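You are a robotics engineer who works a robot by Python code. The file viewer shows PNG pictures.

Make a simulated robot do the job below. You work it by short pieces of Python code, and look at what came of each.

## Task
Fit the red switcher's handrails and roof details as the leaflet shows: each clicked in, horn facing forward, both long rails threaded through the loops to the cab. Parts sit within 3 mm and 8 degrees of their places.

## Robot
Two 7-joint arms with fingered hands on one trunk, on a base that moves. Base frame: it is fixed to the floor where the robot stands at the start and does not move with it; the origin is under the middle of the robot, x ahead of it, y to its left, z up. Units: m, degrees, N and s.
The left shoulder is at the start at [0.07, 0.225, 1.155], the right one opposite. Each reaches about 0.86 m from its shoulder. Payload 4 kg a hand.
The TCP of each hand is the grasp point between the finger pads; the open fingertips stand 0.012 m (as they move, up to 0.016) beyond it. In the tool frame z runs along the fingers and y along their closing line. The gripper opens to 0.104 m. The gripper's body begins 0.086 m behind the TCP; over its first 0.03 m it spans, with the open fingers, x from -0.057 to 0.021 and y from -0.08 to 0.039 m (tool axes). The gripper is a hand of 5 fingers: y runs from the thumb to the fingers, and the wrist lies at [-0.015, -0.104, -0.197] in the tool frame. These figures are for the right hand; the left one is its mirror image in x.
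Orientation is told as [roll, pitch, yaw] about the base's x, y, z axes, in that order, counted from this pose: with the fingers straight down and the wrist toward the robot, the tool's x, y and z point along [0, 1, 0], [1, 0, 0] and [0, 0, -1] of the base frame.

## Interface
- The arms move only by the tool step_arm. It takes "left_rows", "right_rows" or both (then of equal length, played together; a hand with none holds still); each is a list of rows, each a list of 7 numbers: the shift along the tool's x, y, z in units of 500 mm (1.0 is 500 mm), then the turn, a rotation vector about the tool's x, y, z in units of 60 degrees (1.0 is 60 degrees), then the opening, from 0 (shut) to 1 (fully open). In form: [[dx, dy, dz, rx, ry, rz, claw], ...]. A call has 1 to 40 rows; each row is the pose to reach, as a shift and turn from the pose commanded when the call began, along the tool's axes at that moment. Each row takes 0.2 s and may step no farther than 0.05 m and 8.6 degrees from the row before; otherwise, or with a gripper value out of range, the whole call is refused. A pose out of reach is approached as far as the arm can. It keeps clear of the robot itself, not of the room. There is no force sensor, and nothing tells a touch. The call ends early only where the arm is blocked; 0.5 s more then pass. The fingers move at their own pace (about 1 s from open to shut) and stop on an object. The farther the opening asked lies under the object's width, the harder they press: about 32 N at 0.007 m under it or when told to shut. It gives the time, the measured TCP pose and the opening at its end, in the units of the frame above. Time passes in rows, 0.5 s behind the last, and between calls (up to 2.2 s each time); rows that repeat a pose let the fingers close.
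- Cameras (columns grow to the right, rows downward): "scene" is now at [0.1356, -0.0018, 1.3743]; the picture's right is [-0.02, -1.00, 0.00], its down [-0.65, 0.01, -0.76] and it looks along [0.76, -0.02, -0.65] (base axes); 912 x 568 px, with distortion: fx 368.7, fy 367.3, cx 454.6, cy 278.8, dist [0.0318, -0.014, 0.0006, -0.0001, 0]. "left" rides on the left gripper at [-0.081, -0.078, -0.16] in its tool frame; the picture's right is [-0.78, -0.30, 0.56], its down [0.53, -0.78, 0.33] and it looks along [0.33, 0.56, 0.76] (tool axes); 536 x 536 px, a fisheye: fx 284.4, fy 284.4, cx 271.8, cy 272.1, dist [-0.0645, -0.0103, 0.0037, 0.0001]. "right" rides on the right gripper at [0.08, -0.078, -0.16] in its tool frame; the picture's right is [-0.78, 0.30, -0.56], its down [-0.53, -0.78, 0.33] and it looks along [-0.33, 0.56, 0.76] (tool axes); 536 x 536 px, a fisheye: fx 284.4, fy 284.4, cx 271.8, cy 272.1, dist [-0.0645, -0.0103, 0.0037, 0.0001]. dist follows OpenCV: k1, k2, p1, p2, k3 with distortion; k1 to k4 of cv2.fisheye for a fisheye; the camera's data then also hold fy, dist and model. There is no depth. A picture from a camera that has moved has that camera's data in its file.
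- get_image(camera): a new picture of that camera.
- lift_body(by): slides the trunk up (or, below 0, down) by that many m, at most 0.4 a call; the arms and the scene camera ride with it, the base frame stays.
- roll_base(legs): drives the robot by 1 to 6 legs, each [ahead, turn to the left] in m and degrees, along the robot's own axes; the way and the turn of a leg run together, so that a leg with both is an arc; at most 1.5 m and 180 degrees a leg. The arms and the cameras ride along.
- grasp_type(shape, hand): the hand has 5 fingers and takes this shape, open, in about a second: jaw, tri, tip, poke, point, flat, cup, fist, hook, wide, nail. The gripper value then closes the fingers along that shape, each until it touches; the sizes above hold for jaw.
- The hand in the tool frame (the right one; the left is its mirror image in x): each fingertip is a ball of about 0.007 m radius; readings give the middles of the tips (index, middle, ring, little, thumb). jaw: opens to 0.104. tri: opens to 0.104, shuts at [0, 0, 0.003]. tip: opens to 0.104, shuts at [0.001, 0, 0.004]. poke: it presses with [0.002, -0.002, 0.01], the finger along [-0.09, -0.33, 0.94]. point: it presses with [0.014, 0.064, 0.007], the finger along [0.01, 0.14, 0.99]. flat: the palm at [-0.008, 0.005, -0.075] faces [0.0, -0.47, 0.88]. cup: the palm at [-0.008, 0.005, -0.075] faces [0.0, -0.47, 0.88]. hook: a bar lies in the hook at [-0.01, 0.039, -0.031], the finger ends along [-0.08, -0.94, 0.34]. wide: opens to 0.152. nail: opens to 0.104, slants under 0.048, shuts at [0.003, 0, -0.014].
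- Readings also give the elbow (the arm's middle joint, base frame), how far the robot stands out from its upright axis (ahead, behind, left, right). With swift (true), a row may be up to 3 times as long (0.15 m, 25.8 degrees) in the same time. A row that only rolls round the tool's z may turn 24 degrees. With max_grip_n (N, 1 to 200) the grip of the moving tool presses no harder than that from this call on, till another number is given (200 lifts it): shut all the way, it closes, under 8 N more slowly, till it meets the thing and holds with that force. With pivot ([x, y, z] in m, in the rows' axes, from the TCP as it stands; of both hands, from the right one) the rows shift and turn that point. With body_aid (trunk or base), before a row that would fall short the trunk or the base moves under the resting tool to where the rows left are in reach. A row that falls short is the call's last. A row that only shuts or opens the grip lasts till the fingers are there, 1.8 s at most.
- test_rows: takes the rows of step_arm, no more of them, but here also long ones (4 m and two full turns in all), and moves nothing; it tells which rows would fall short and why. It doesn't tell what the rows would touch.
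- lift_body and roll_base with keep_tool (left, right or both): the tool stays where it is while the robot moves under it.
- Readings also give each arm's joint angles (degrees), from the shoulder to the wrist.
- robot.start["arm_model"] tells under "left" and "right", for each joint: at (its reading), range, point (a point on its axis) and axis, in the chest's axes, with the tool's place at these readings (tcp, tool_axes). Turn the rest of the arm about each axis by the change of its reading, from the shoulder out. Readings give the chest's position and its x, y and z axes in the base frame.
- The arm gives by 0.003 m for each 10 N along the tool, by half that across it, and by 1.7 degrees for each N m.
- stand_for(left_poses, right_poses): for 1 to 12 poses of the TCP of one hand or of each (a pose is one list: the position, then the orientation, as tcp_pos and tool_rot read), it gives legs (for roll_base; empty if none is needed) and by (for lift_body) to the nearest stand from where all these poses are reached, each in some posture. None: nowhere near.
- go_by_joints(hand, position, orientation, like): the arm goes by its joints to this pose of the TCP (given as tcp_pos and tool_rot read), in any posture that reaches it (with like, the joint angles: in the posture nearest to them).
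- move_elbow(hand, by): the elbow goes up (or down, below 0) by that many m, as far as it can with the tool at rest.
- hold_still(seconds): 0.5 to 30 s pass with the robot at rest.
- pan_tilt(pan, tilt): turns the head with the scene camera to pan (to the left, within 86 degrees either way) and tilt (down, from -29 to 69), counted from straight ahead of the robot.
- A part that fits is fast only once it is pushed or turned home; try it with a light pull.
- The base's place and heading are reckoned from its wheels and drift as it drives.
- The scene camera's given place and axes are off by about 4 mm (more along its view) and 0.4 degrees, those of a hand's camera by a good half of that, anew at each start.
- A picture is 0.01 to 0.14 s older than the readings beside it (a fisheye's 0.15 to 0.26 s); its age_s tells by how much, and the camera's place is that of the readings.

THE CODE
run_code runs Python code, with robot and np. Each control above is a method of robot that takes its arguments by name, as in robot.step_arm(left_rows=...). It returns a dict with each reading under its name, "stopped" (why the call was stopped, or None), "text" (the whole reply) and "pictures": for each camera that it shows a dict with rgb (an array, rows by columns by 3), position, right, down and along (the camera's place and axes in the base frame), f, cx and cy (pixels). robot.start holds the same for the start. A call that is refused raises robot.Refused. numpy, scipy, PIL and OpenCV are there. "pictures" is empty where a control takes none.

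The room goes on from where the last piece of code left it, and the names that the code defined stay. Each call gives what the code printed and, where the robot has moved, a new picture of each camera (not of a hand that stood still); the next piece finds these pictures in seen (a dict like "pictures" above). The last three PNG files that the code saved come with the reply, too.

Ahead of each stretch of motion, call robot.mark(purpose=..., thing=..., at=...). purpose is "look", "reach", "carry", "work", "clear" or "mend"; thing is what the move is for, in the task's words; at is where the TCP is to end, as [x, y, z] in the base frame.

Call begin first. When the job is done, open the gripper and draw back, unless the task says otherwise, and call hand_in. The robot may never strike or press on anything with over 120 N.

Request:
begin()

```text
The code runs in /workdir/runs/start0.
time_s: 0.0
left_tcp_pos: [0.5388, 0.2874, 1.1512]
left_tool_rot: [0.0, 0.0, 0.0]
left_gripper_width: 0.1038
left_shape: jaw
left_fingertips: [[-0.0058, 0.058, 0.0031], [0.0114, 0.059, 0.0037], [0.0279, 0.06, -0.0003], [0.0426, 0.0567, -0.0188], [-0.0005, -0.0591, 0.0028]]
left_joint angles: [73.4, 43.5, -26.8, 105.5, 57.4, -115.2, 33.5]
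left_elbow: [0.3078, 0.442, 1.1022]
right_tcp_pos: [0.4804, -0.166, 1.1665]
right_tool_rot: [0.0, 0.1, 0.0]
right_gripper_width: 0.1036
right_shape: jaw
right_fingertips: [[0.0055, 0.0577, 0.0032], [-0.0105, 0.0593, 0.0044], [-0.0284, 0.0592, 0.0], [-0.0431, 0.0579, -0.0189], [0.0003, -0.0586, 0.0027]]
right_joint angles: [94.5, 41.5, -53.0, 116.0, -106.6, 112.1, -116.6]
right_elbow: [0.327, -0.434, 1.1853]
trunk travel left (down, up): [-0.65, 0.29]
robot x, y, heading: [-0.0012, 0.001, -0.2]
stands out: [0.615, 0.27, 0.527, 0.509]
chest position: [0.0004, 0.0001, 1.1546]
chest axes: [[1.0, 0.0, -0.0002], [0.0, 1.0, 0.0], [0.0002, 0.0, 1.0]]
head pan, tilt: [-1.2, 40.8]
at 0 s; pictures: scene, right, left
```

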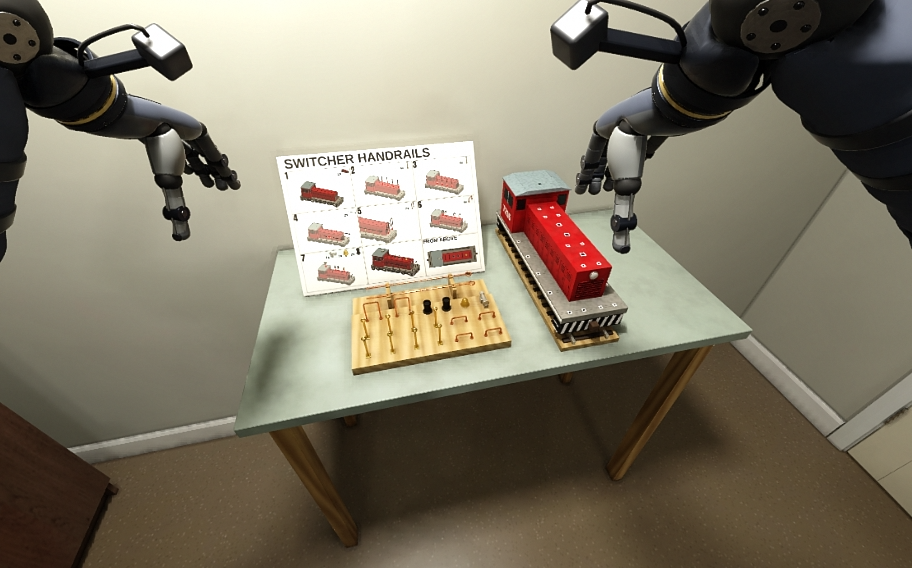

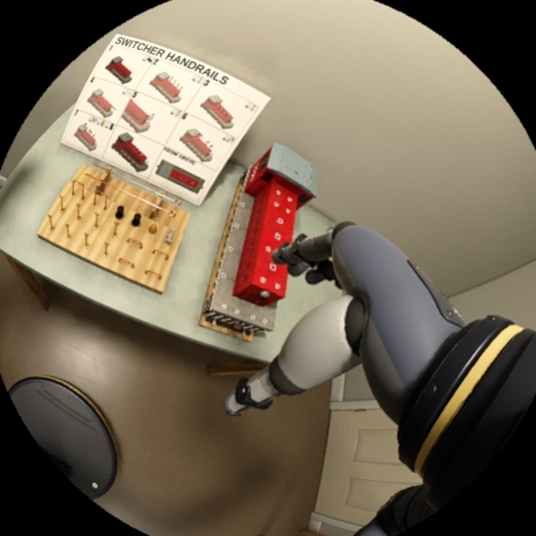

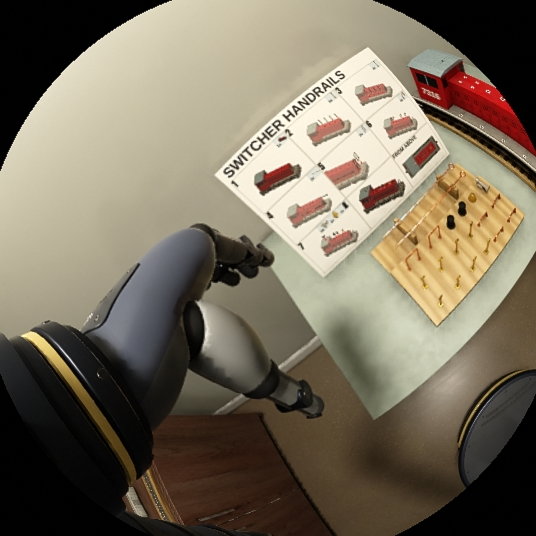

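```python
import cv2, numpy as np
from PIL import Image
print(robot.start.keys())
p=robot.start['pictures']
for k in p: print(k,{a:b for a,b in p[k].items() if a!='rgb'})
print(robot.start['arm_model'])
def crop(pic,x0,y0,x1,y1,s,name):
    im=pic['rgb'] if isinstance(pic,dict) else pic
    c=cv2.resize(np.ascontiguousarray(im[y0:y1,x0:x1]),None,fx=s,fy=s,interpolation=cv2.INTER_CUBIC)
    Image.fromarray(c).save(name)
crop(p['scene'],270,130,500,305,6,'a.png')
crop(p['scene'],340,260,530,385,7,'b.png')
crop(p['scene'],480,160,650,360,6,'c.png')
```

```text
dict_keys(['stopped', 'text', 'time_s', 'left_tcp_pos', 'left_tool_rot', 'left_gripper_width', 'left_shape', 'left_fingertips', 'left_joint angles', 'left_elbow', 'right_tcp_pos', 'right_tool_rot', 'right_gripper_width', 'right_shape', 'right_fingertips', 'right_joint angles', 'right_elbow', 'trunk travel left (down, up)', 'robot x, y, heading', 'stands out', 'chest position', 'chest axes', 'head pan, tilt', 'pictures', 'arm_model'])
scene {'position': array([ 0.1356, -0.0018,  1.3743]), 'right': array([-0.0216, -0.9998,  0.    ]), 'down': array([-0.6531,  0.0141, -0.7571]), 'along': array([ 0.7569, -0.0164, -0.6533]), 'f': 368.7, 'cx': 454.6, 'cy': 278.8, 'fy': 367.3, 'dist': array([ 0.0318, -0.014 ,  0.0006, -0.0001,  0.    ]), 'model': 'radial', 'age_s': 0.051}
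right {'position': array([ 0.4041, -0.0856,  1.3266]), 'right': array([ 0.2951, -0.7764,  0.5569]), 'down': array([-0.7775, -0.5339, -0.3322]), 'along': array([ 0.5552, -0.335 , -0.7612]), 'f': 284.4, 'cx': 271.8, 'cy': 272.1, 'fy': 284.4, 'dist': array([-0.0645, -0.0103,  0.0037,  0.0001]), 'model': 'fisheye', 'age_s': 0.2}
left {'position': array([0.4612, 0.2056, 1.3104]), 'right': array([-0.2955, -0.7761, -0.5571]), 'down': array([-0.778 ,  0.534 , -0.3312]), 'along': array([ 0.5545,  0.3355, -0.7616]), 'f': 284.4, 'cx': 271.8, 'cy': 272.1, 'fy': 284.4, 'dist': array([-0.0645, -0.0103,  0.0037,  0.0001]), 'model': 'fisheye', 'age_s': 0.25}
{'left': {'at': [73.37, 43.53, -26.84, 105.51, 57.39, -115.17, 33.54], 'range': [[-66.0, 170.0], [-23.0, 147.0], [-147.0, 147.0], [2.0, 144.0], [-164.0, 164.0], [-115.0, 115.0], [-172.0, 172.0]], 'point': [[0.0698, 0.155, 0.0001], [0.0698, 0.225, 0.0001], [0.1386, 0.2931, -0.0204], [0.3101, 0.4457, -0.053], [0.3609, 0.4077, 0.0258], [0.4341, 0.3023, 0.1931], [0.4672, 0.3024, 0.1492]], 'axis': [[0.0, -1.0, 0.0], [0.2859, 0.0, 0.9583], [-0.6947, -0.6888, 0.2073], [0.4598, -0.6469, -0.6084], [-0.3472, 0.4996, -0.7936], [-0.4406, -0.8339, -0.3323], [-0.6016, -0.0004, 0.7988]], 'slides': [False, False, False, False, False, False, False], 'tcp': [0.5385, 0.2874, -0.0041], 'tool_axes': [[-0.0008, 1.0, -0.0002], [1.0, 0.0008, -0.0002], [-0.0002, -0.0002, -1.0]]}, 'right': {'at': [94.46, 41.51, -53.05, 115.99, -106.61, 112.09, -116.63], 'range': [[-66.0, 170.0], [-23.0, 147.0], [-147.0, 147.0], [2.0, 144.0], [-164.0, 164.0], [-115.0, 115.0], [-172.0, 172.0]], 'point': [[0.0698, -0.155, 0.0001], [0.0698, -0.225, 0.0001], [0.1437, -0.2907, 0.0059], [0.3258, -0.4318, 0.0322], [0.3539, -0.3563, 0.0934], [0.376, -0.1817, 0.2094], [0.4092, -0.1817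, 0.1655]], 'axis': [[0.0, -1.0, 0.0], [0.078, 0.0, -0.997], [0.7466, -0.6627, 0.0584], [-0.4595, -0.4502, 0.7656], [0.1053, 0.8283, 0.5503], [-0.7138, 0.4482, -0.5381], [0.602, -0.0001, -0.7985]], 'slides': [False, False, False, False, False, False, False], 'tcp': [0.4805, -0.1667, 0.0122], 'tool_axes': [[0.0001, 1.0, -0.0001], [1.0, -0.0001, 0.0002], [0.0002, -0.0001, -1.0]]}}
at 0 s; pictures: a.png, b.png, c.png
```

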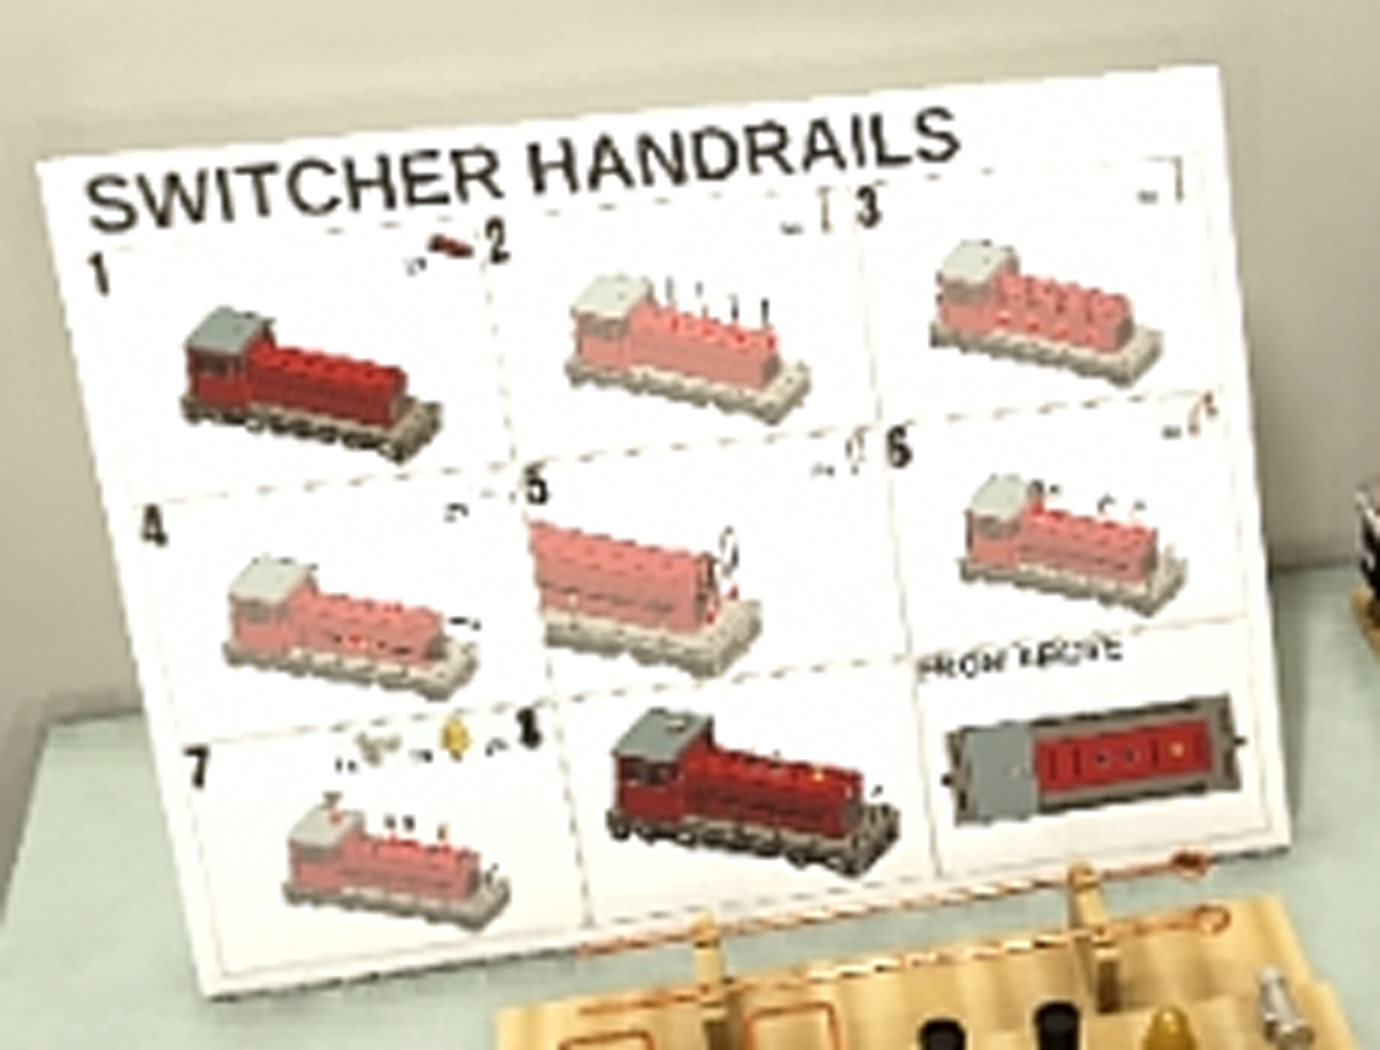

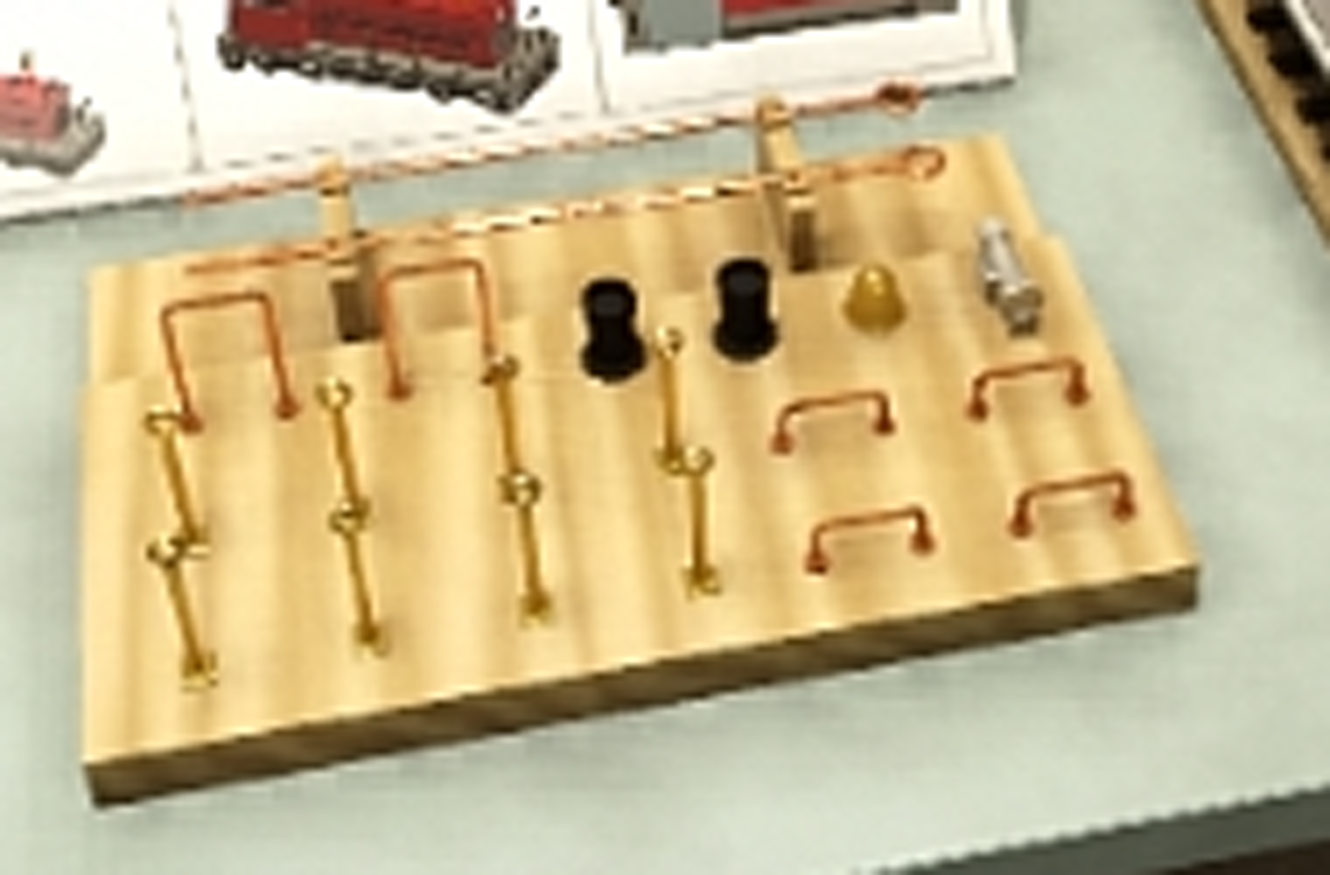

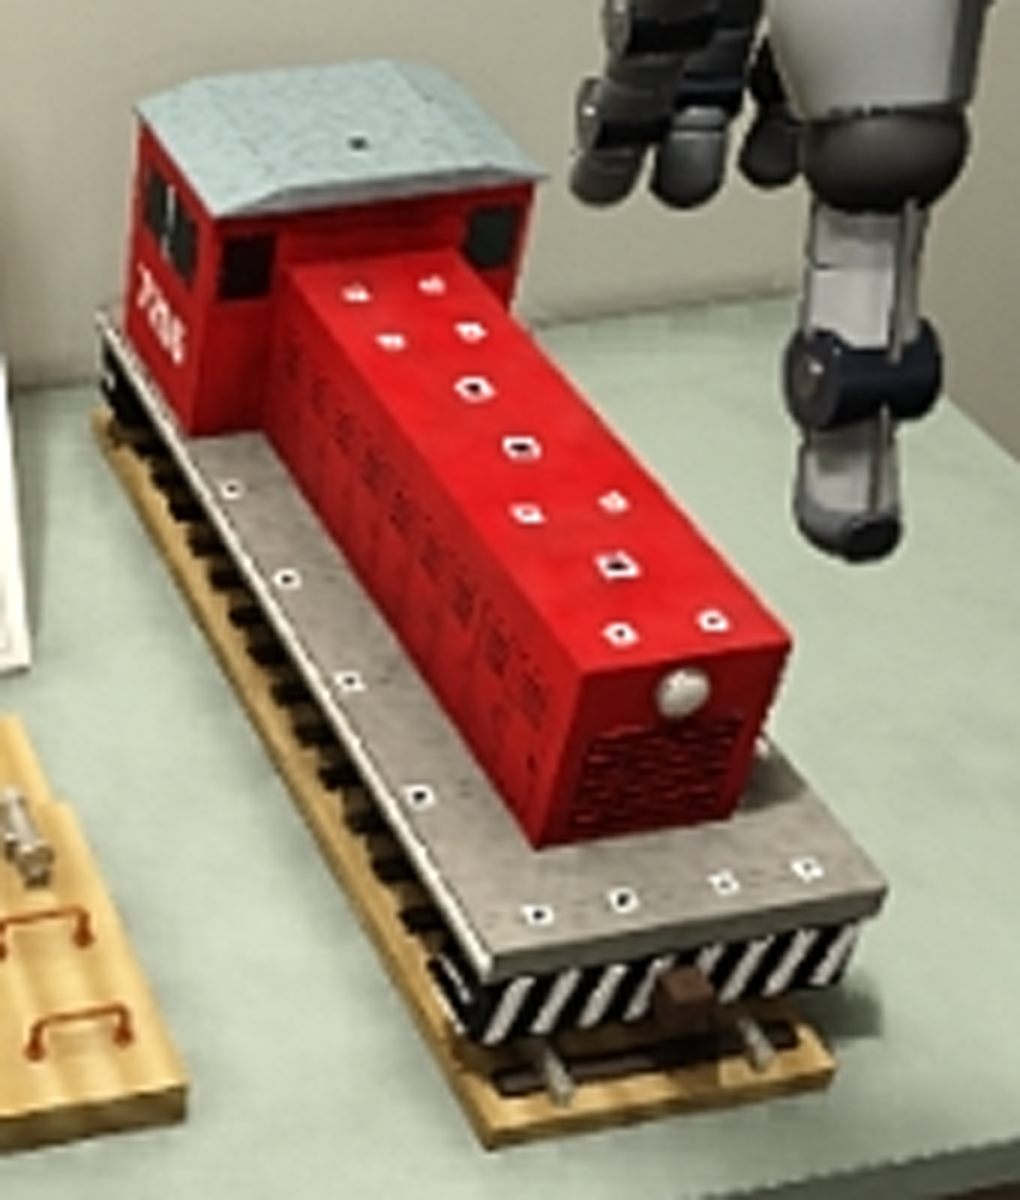

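```python
from scipy.spatial.transform import Rotation as Rot
from scipy.optimize import least_squares
def camR(pic): return np.array([pic['right'],pic['down'],pic['along']]).T
def proj(pic,P):
    P=np.atleast_2d(np.asarray(P,float))
    Q=(P-pic['position'])@camR(pic)
    d=pic['dist']
    if pic['model']=='fisheye':
        r=np.hypot(Q[:,0],Q[:,1]); th=np.arctan2(r,Q[:,2])
        td=th*(1+d[0]*th**2+d[1]*th**4+d[2]*th**6+d[3]*th**8)
        x=Q[:,0]/np.maximum(r,1e-12)*td; y=Q[:,1]/np.maximum(r,1e-12)*td
    else:
        a=Q[:,0]/Q[:,2]; b=Q[:,1]/Q[:,2]; r2=a*a+b*b
        k=1+d[0]*r2+d[1]*r2**2+d[4]*r2**3
        x=a*k+2*d[2]*a*b+d[3]*(r2+2*a*a); y=b*k+d[2]*(r2+2*b*b)+2*d[3]*a*b
    return np.stack([pic['f']*x+pic['cx'],pic['fy']*y+pic['cy']],1)
def ray(pic,uv):
    uv=np.atleast_2d(np.asarray(uv,float))
    x=(uv[:,0]-pic['cx'])/pic['f']; y=(uv[:,1]-pic['cy'])/pic['fy']; d=pic['dist']
    if pic['model']=='fisheye':
        td=np.hypot(x,y); th=td.copy()
        for _ in range(30): th=td/(1+d[0]*th**2+d[1]*th**4+d[2]*th**6+d[3]*th**8)
        s=np.sin(th)/np.maximum(td,1e-12)
        v=np.stack([x*s,y*s,np.cos(th)],1)
    else:
        a=x.copy();b=y.copy()
        for _ in range(30):
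            r2=a*a+b*b;k=1+d[0]*r2+d[1]*r2**2+d[4]*r2**3
            a,b=(x-2*d[2]*a*b-d[3]*(r2+2*a*a))/k,(y-d[2]*(r2+2*b*b)-2*d[3]*a*b)/k
        v=np.stack([a,b,np.ones_like(a)],1); v/=np.linalg.norm(v,axis=1)[:,None]
    return v@camR(pic).T
def onz(pic,uv,z):
    r=ray(pic,uv); t=(z-pic['position'][2])/r[:,2]
    return pic['position']+r*t[:,None]
def tri(obs):
    A=np.zeros((3,3));b=np.zeros(3)
    for pic,uv in obs:
        r=ray(pic,uv)[0];M=np.eye(3)-np.outer(r,r);A+=M;b+=M@pic['position']
    P=np.linalg.solve(A,b)
    return P,[np.round(proj(pic,P)[0]-uv,1) for pic,uv in obs]
np.set_printoptions(precision=4,suppress=True,linewidth=160)
S0=p['scene'];R0=p['right'];L0=p['left']
crop(R0,30,150,200,300,7,'a.png')
crop(R0,190,135,330,350,6,'b.png')
crop(L0,200,35,470,290,5,'c.png')
```

```text
at 0 s; pictures: a.png, b.png, c.png
```

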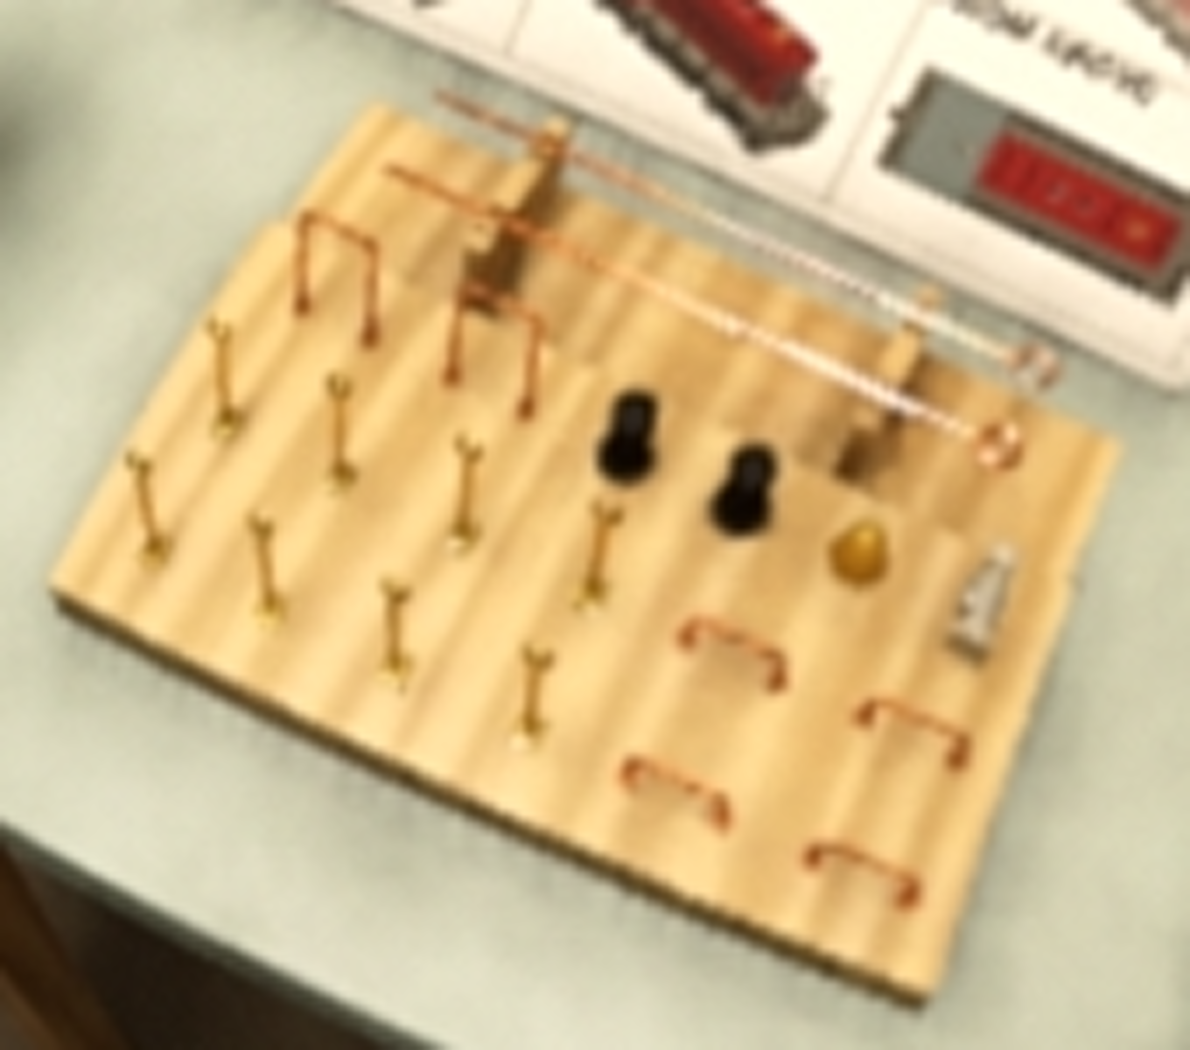

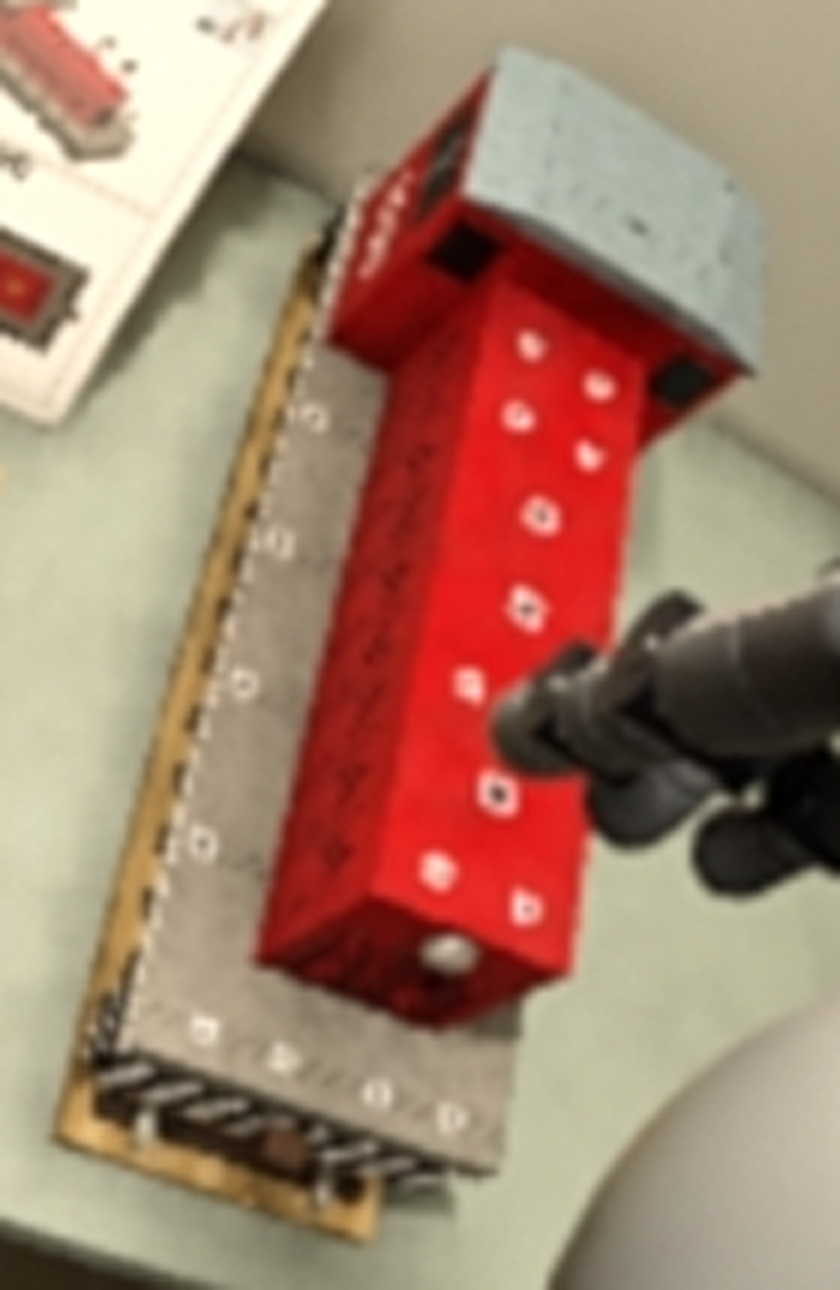

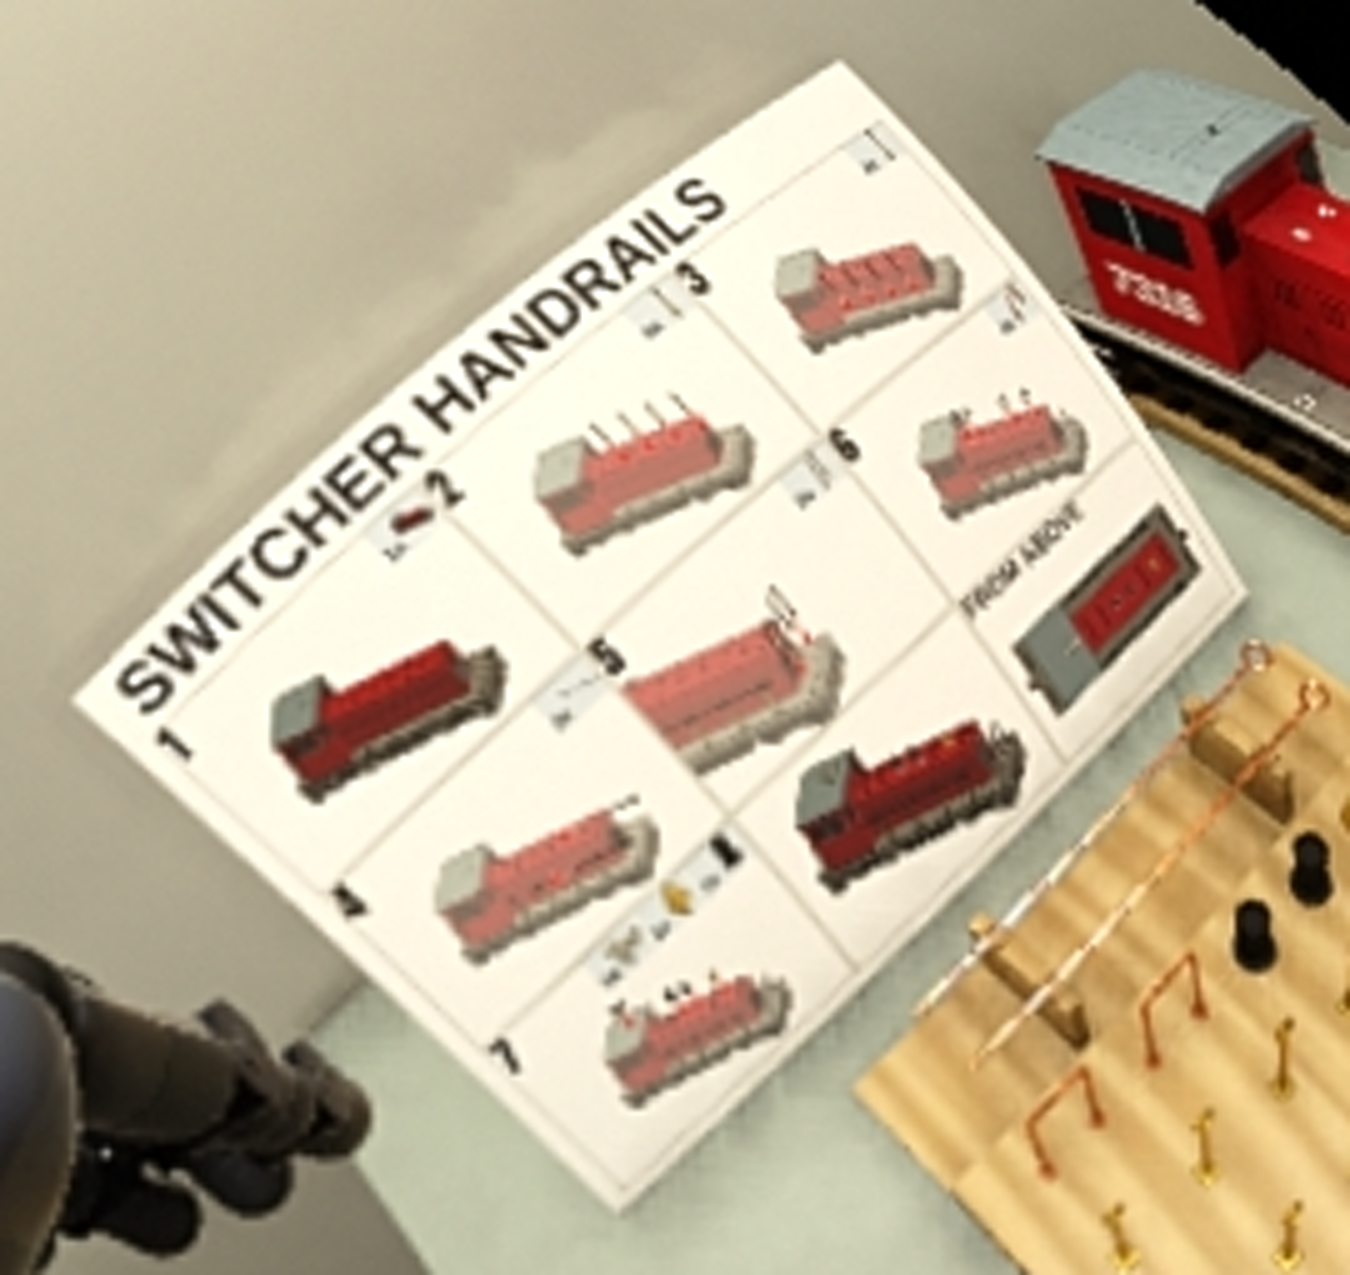

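```python
def uncrop(x0,y0,s): return lambda X,Y: np.array([x0+(X+.5)/s-.5,y0+(Y+.5)/s-.5])
sc=uncrop(480,160,6); rc=uncrop(190,135,6); sb=uncrop(340,260,7); rb=uncrop(30,150,7); lc=uncrop(200,35,5); sa=uncrop(270,130,6)
pts={'horn':(sc(358,143),rc(637,227)),'g1a':(sc(356,293),rc(531,346)),'g1b':(sc(432,285),rc(599,385)),'g2a':(sc(391,341),rc(518,416)),'g2b':(sc(470,330),rc(590,456)),
'st1':(sc(474,387),rc(541,516)),'st2':(sc(521,447),rc(526,608)),'g3a':(sc(527,513),rc(468,685)),'bell':(sc(617,566),rc(497,793)),'g4a':(sc(620,633),rc(436,871)),'g4b':(sc(713,621),rc(525,908)),
'L1':(sc(231,489),rc(313,417)),'L2':(sc(287,579),rc(278,543)),'L3':(sc(349,681),rc(244,684)),'L4':(sc(419,796),rc(202,846)),
'e1':(sc(538,914),rc(204,1030)),'e2':(sc(623,899),rc(283,1058)),'e3':(sc(723,882),rc(377,1094)),'e4':(sc(807,868),rc(451,1118)),
'deckFL':(sc(492,955),rc(128,1052)),'deckFR':(sc(886,888),rc(497,1172)),'hoodFL':(sc(580,672),rc(378,893)),'hoodFR':(sc(792,640),rc(572,972)),'hoodFLb':(sc(537,848),rc(257,962)),'cabLb':(sc(192,436),rc(328,340)),'roofFL':(sc(213,214),rc(467,195)),'roofFR':(sc(545,178),rc(757,373)),'roofBL':(sc(137,108),rc(503,47)),
'trackFL':(sc(487,1125),rc(58,1135)),
'bFL':(sb(85,762),rb(52,585)),'bFR':(sb(1198,565),rb(930,990)),'bFLb':(sb(95,806),rb(62,610)),
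's00':(sb(198,672),rb(153,550)),'s01':(sb(370,638),rb(268,606)),'s02':(sb(535,607),rb(396,670)),'s03':(sb(700,580),rb(527,733)),
's00t':(sb(166,551),rb(138,463)),'s01t':(sb(348,520),rb(260,523)),'s02t':(sb(520,489),rb(395,590)),'s03t':(sb(692,460),rb(537,657)),
's10':(sb(194,542),rb(228,420)),'s10t':(sb(163,421),rb(220,328)),'s13t':(sb(666,341),rb(606,512)),
'h1a':(sb(190,420),rb(303,305)),'h1b':(sb(287,408),rb(371,338)),'h1at':(sb(168,306),rb(305,215)),
'gA':(sb(817,565),rb(630,778)),'gB':(sb(924,545),rb(724,818)),'ring1':(sb(922,162),rb(996,447)),'ring2':(sb(897,97),rb(1033,367)),'tip1':(sb(186,271),rb(388,168)),'tip2':(sb(183,203),rb(435,95)),
'stack1':(sb(610,292),rb(634,405)),'stack2':(sb(743,270),rb(753,459)),'belltop':(sb(874,272),rb(865,528))}
G={}
for k,(a,b) in pts.items():
    P,e=tri([(S0,a),(R0,b)]);G[k]=P;print(k,P,e)
for k,a,b in [('lTL',sa(38,162),lc(73,700)),('lTR',sa(1218,68),lc(840,60)),('lBL',sa(205,998),lc(620,1215)),('lBR',sa(1292,845),lc(1248,598))]:
    P,e=tri([(S0,a),(L0,b)]);G[k]=P;print(k,P,e)
```

```text
horn [ 0.8599 -0.1957  1.0162] [array([-0.7, -0.6]), array([0.2, 1. ])]
g1a [ 0.827  -0.1943  0.9747] [array([-1. , -0.5]), array([0.5, 1.2])]
g1b [ 0.8354 -0.2229  0.9726] [array([-1.3, -0.5]), array([0.7, 1.3])]
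g2a [ 0.7998 -0.2017  0.9711] [array([-1.1, -0.4]), array([0.6, 1.1])]
g2b [ 0.8055 -0.2299  0.9715] [array([-1.3, -0.4]), array([0.7, 1.2])]
st1 [ 0.7704 -0.223   0.9704] [array([-1.4, -0.4]), array([0.9, 1.3])]
st2 [ 0.7384 -0.2314  0.9671] [array([-1.5, -0.3]), array([1. , 1.3])]
g3a [ 0.7005 -0.2236  0.9677] [array([-1.6, -0.2]), array([1.1, 1.3])]
bell [ 0.6793 -0.2468  0.9621] [array([-1.8, -0.1]), array([1.4, 1.4])]
g4a [ 0.6452 -0.2378  0.963 ] [array([-1.9, -0.1]), array([1.4, 1.4])]
g4b [ 0.6536 -0.2686  0.96  ] [array([-2. ,  0.1]), array([1.5, 1.3])]
L1 [ 0.8146 -0.1565  0.8993] [array([-1. , -0.6]), array([0.4, 1.1])]
L2 [ 0.7603 -0.1681  0.8979] [array([-1.1, -0.5]), array([0.6, 1.2])]
L3 [ 0.7106 -0.1816  0.8914] [array([-1.2, -0.4]), array([0.7, 1.1])]
L4 [ 0.6537 -0.1931  0.8902] [array([-1.3, -0.3]), array([0.9, 1.1])]
e1 [ 0.6041 -0.2189  0.8863] [array([-1.6, -0.2]), array([1.1, 1.1])]
e2 [ 0.6094 -0.2455  0.8867] [array([-2. , -0.1]), array([1.4, 1.3])]
e3 [ 0.6152 -0.2779  0.8874] [array([-1.9, -0. ]), array([1.4, 1.2])]
e4 [ 0.6219 -0.3058  0.886 ] [array([-2.3,  0.1]), array([1.7, 1.3])]
deckFL [ 0.584  -0.1996  0.89  ] [array([-1.5, -0.2]), array([1. , 1.1])]
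deckFR [ 0.6151 -0.3288  0.8834] [array([-2.2,  0.2]), array([1.6, 1.1])]
hoodFL [ 0.6317 -0.2247  0.9593] [array([-1. , -0.1]), array([0.8, 0.8])]
hoodFR [ 0.6455 -0.29    0.9585] [array([-1.9,  0.2]), array([1.5, 1.2])]
hoodFLb [ 0.6321 -0.2254  0.8871] [array([-1.7, -0.2]), array([1.2, 1.2])]
cabLb [ 0.8487 -0.1465  0.9008] [array([-0.9, -0.6]), array([0.4, 1.2])]
roofFL [ 0.8371 -0.1438  1.0008] [array([-0.2, -0.4]), array([-0.1,  0.6])]
roofFR [ 0.8616 -0.2641  1.0003] [array([-1.4, -0.4]), array([0.8, 1.3])]
roofBL [ 0.916  -0.1261  1.004 ] [array([-0.2, -0.7]), array([-0.3,  0.7])]
trackFL [ 0.5742 -0.2077  0.8227] [array([-1.7, -0.3]), array([1.1, 1.2])]
bFL [0.5336 0.1734 0.8246] [array([-0.6, -0.5]), array([0.2, 0.7])]
bFR [ 0.59   -0.1155  0.8262] [array([-1.6, -0.6]), array([1. , 1.4])]
bFLb [0.5352 0.1752 0.8036] [array([-0.8, -0.6]), array([0.2, 0.8])]
s00 [0.56   0.1495 0.8269] [array([-1. , -0.8]), array([0.3, 1.1])]
s01 [0.5682 0.1055 0.8292] [array([-1.1, -0.8]), array([0.4, 1.2])]
s02 [0.5772 0.062  0.8286] [array([-0.6, -0.5]), array([0.3, 0.7])]
s03 [0.5846 0.0184 0.8298] [array([-0.8, -0.5]), array([0.4, 0.9])]
s00t [0.561  0.1499 0.8736] [array([-0.7, -0.6]), array([0.2, 0.8])]
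s01t [0.5691 0.1057 0.8749] [array([-0.8, -0.6]), array([0.3, 1. ])]
s02t [0.5779 0.0623 0.8748] [array([-0.4, -0.3]), array([0.1, 0.6])]
s03t [0.5855 0.0186 0.8764] [array([-0.6, -0.4]), array([0.2, 0.7])]
s10 [0.6045 0.1577 0.8267] [array([-1. , -0.8]), array([0.3, 1.1])]
s10t [0.6044 0.1577 0.8747] [array([-0.6, -0.6]), array([0.1, 0.8])]
s13t [0.6272 0.0265 0.8784] [array([-0.7, -0.5]), array([0.3, 0.9])]
h1a [0.6468 0.1643 0.8296] [array([-0.5, -0.5]), array([0.1, 0.7])]
h1b [0.6525 0.1378 0.828 ] [array([-0.6, -0.6]), array([0.1, 0.8])]
h1at [0.6461 0.1627 0.8759] [array([-0.4, -0.5]), array([0. , 0.6])]
gA [ 0.5928 -0.013   0.8254] [array([-1. , -0.6]), array([0.5, 1.1])]
gB [ 0.5981 -0.042   0.8269] [array([-1.2, -0.6]), array([0.7, 1.3])]
ring1 [ 0.7259 -0.048   0.855 ] [array([-1. , -0.7]), array([0.4, 1.2])]
ring2 [ 0.756  -0.0421  0.8559] [array([-0.9, -0.6]), array([0.3, 1.1])]
tip1 [0.6918 0.1697 0.8453] [array([-0.3, -0.4]), array([-0. ,  0.5])]
tip2 [0.7195 0.1752 0.8484] [array([-0.6, -0.7]), array([0. , 0.8])]
stack1 [0.6678 0.0446 0.8585] [array([-1. , -0.8]), array([0.4, 1.3])]
stack2 [0.6752 0.0065 0.8591] [array([-1. , -0.7]), array([0.4, 1.2])]
belltop [ 0.6817 -0.0312  0.8514] [array([-1.2, -0.8]), array([0.6, 1.4])]
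lTL [0.8882 0.3504 1.0652] [array([-0.3,  0.1]), array([ 0.2, -0.3])]
lTR [ 0.9693 -0.0602  1.0648] [array([-0.1,  0.5]), array([-0.2, -0.4])]
lBL [0.7429 0.3224 0.8053] [array([-0.4,  0.2]), array([ 0.2, -0.4])]
lBR [ 0.8228 -0.0889  0.804 ] [array([-0.5,  0.9]), array([-0.1, -1. ])]
at 0 s; pictures: none, as the robot has not moved
```

```python
print('table corners',onz(S0,[[235,432],[752,331],[277,250],[617,209]],0.803))
print('floor pts',onz(S0,[[748,350],[830,432],[905,385],[100,462],[232,440],[348,543],[617,478],[565,383],[349,425],[110,485]],0.0))
AM=robot.start['arm_model']
def fk(side,q,full=False):
    m=AM[side];T=np.eye(4);pts=[]
    for i in range(7):
        a=np.array(m['axis'][i]);a=a/np.linalg.norm(a);pt=np.array(m['point'][i])
        pts.append((T@np.r_[pt,1])[:3])
        Rm=Rot.from_rotvec(a*np.radians(q[i]-m['at'][i])).as_matrix()
        M=np.eye(4);M[:3,:3]=Rm;M[:3,3]=pt-Rm@pt;T=T@M
    E=np.eye(4);E[:3,:3]=np.array(m['tool_axes']).T;E[:3,3]=m['tcp']
    return (T@E,pts) if full else T@E
RB=np.array([[0,1,0],[1,0,0],[0,0,-1.]]).T
def rpy2R(r): return Rot.from_euler('xyz',r,degrees=True).as_matrix()@RB
def R2rpy(Rm): return Rot.from_matrix(Rm@RB.T).as_euler('xyz',degrees=True)
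crop(S0,560,110,690,260,8,'a.png')
crop(S0,130,110,260,260,8,'b.png')
crop(R0,210,210,400,430,5,'c.png')
import inspect
print([m for m in dir(robot) if not m.startswith('_')])
```

```text
table corners [[ 0.4323  0.3399  0.803 ]
 [ 0.6237 -0.6109  0.803 ]
 [ 0.9222  0.4413  0.803 ]
 [ 1.1108 -0.5132  0.803 ]]
floor pts [[ 1.196  -1.3763 -0.    ]
 [ 0.8039 -1.4439  0.    ]
 [ 0.9995 -1.9248  0.    ]
 [ 0.7506  1.2526  0.    ]
 [ 0.8183  0.818   0.    ]
 [ 0.4825  0.3198  0.    ]
 [ 0.6521 -0.578   0.    ]
 [ 1.0332 -0.4936  0.    ]
 [ 0.8644  0.3928  0.    ]
 [ 0.6716  1.165   0.    ]]
['Refused', 'start']
at 0 s; pictures: a.png, b.png, c.png
```

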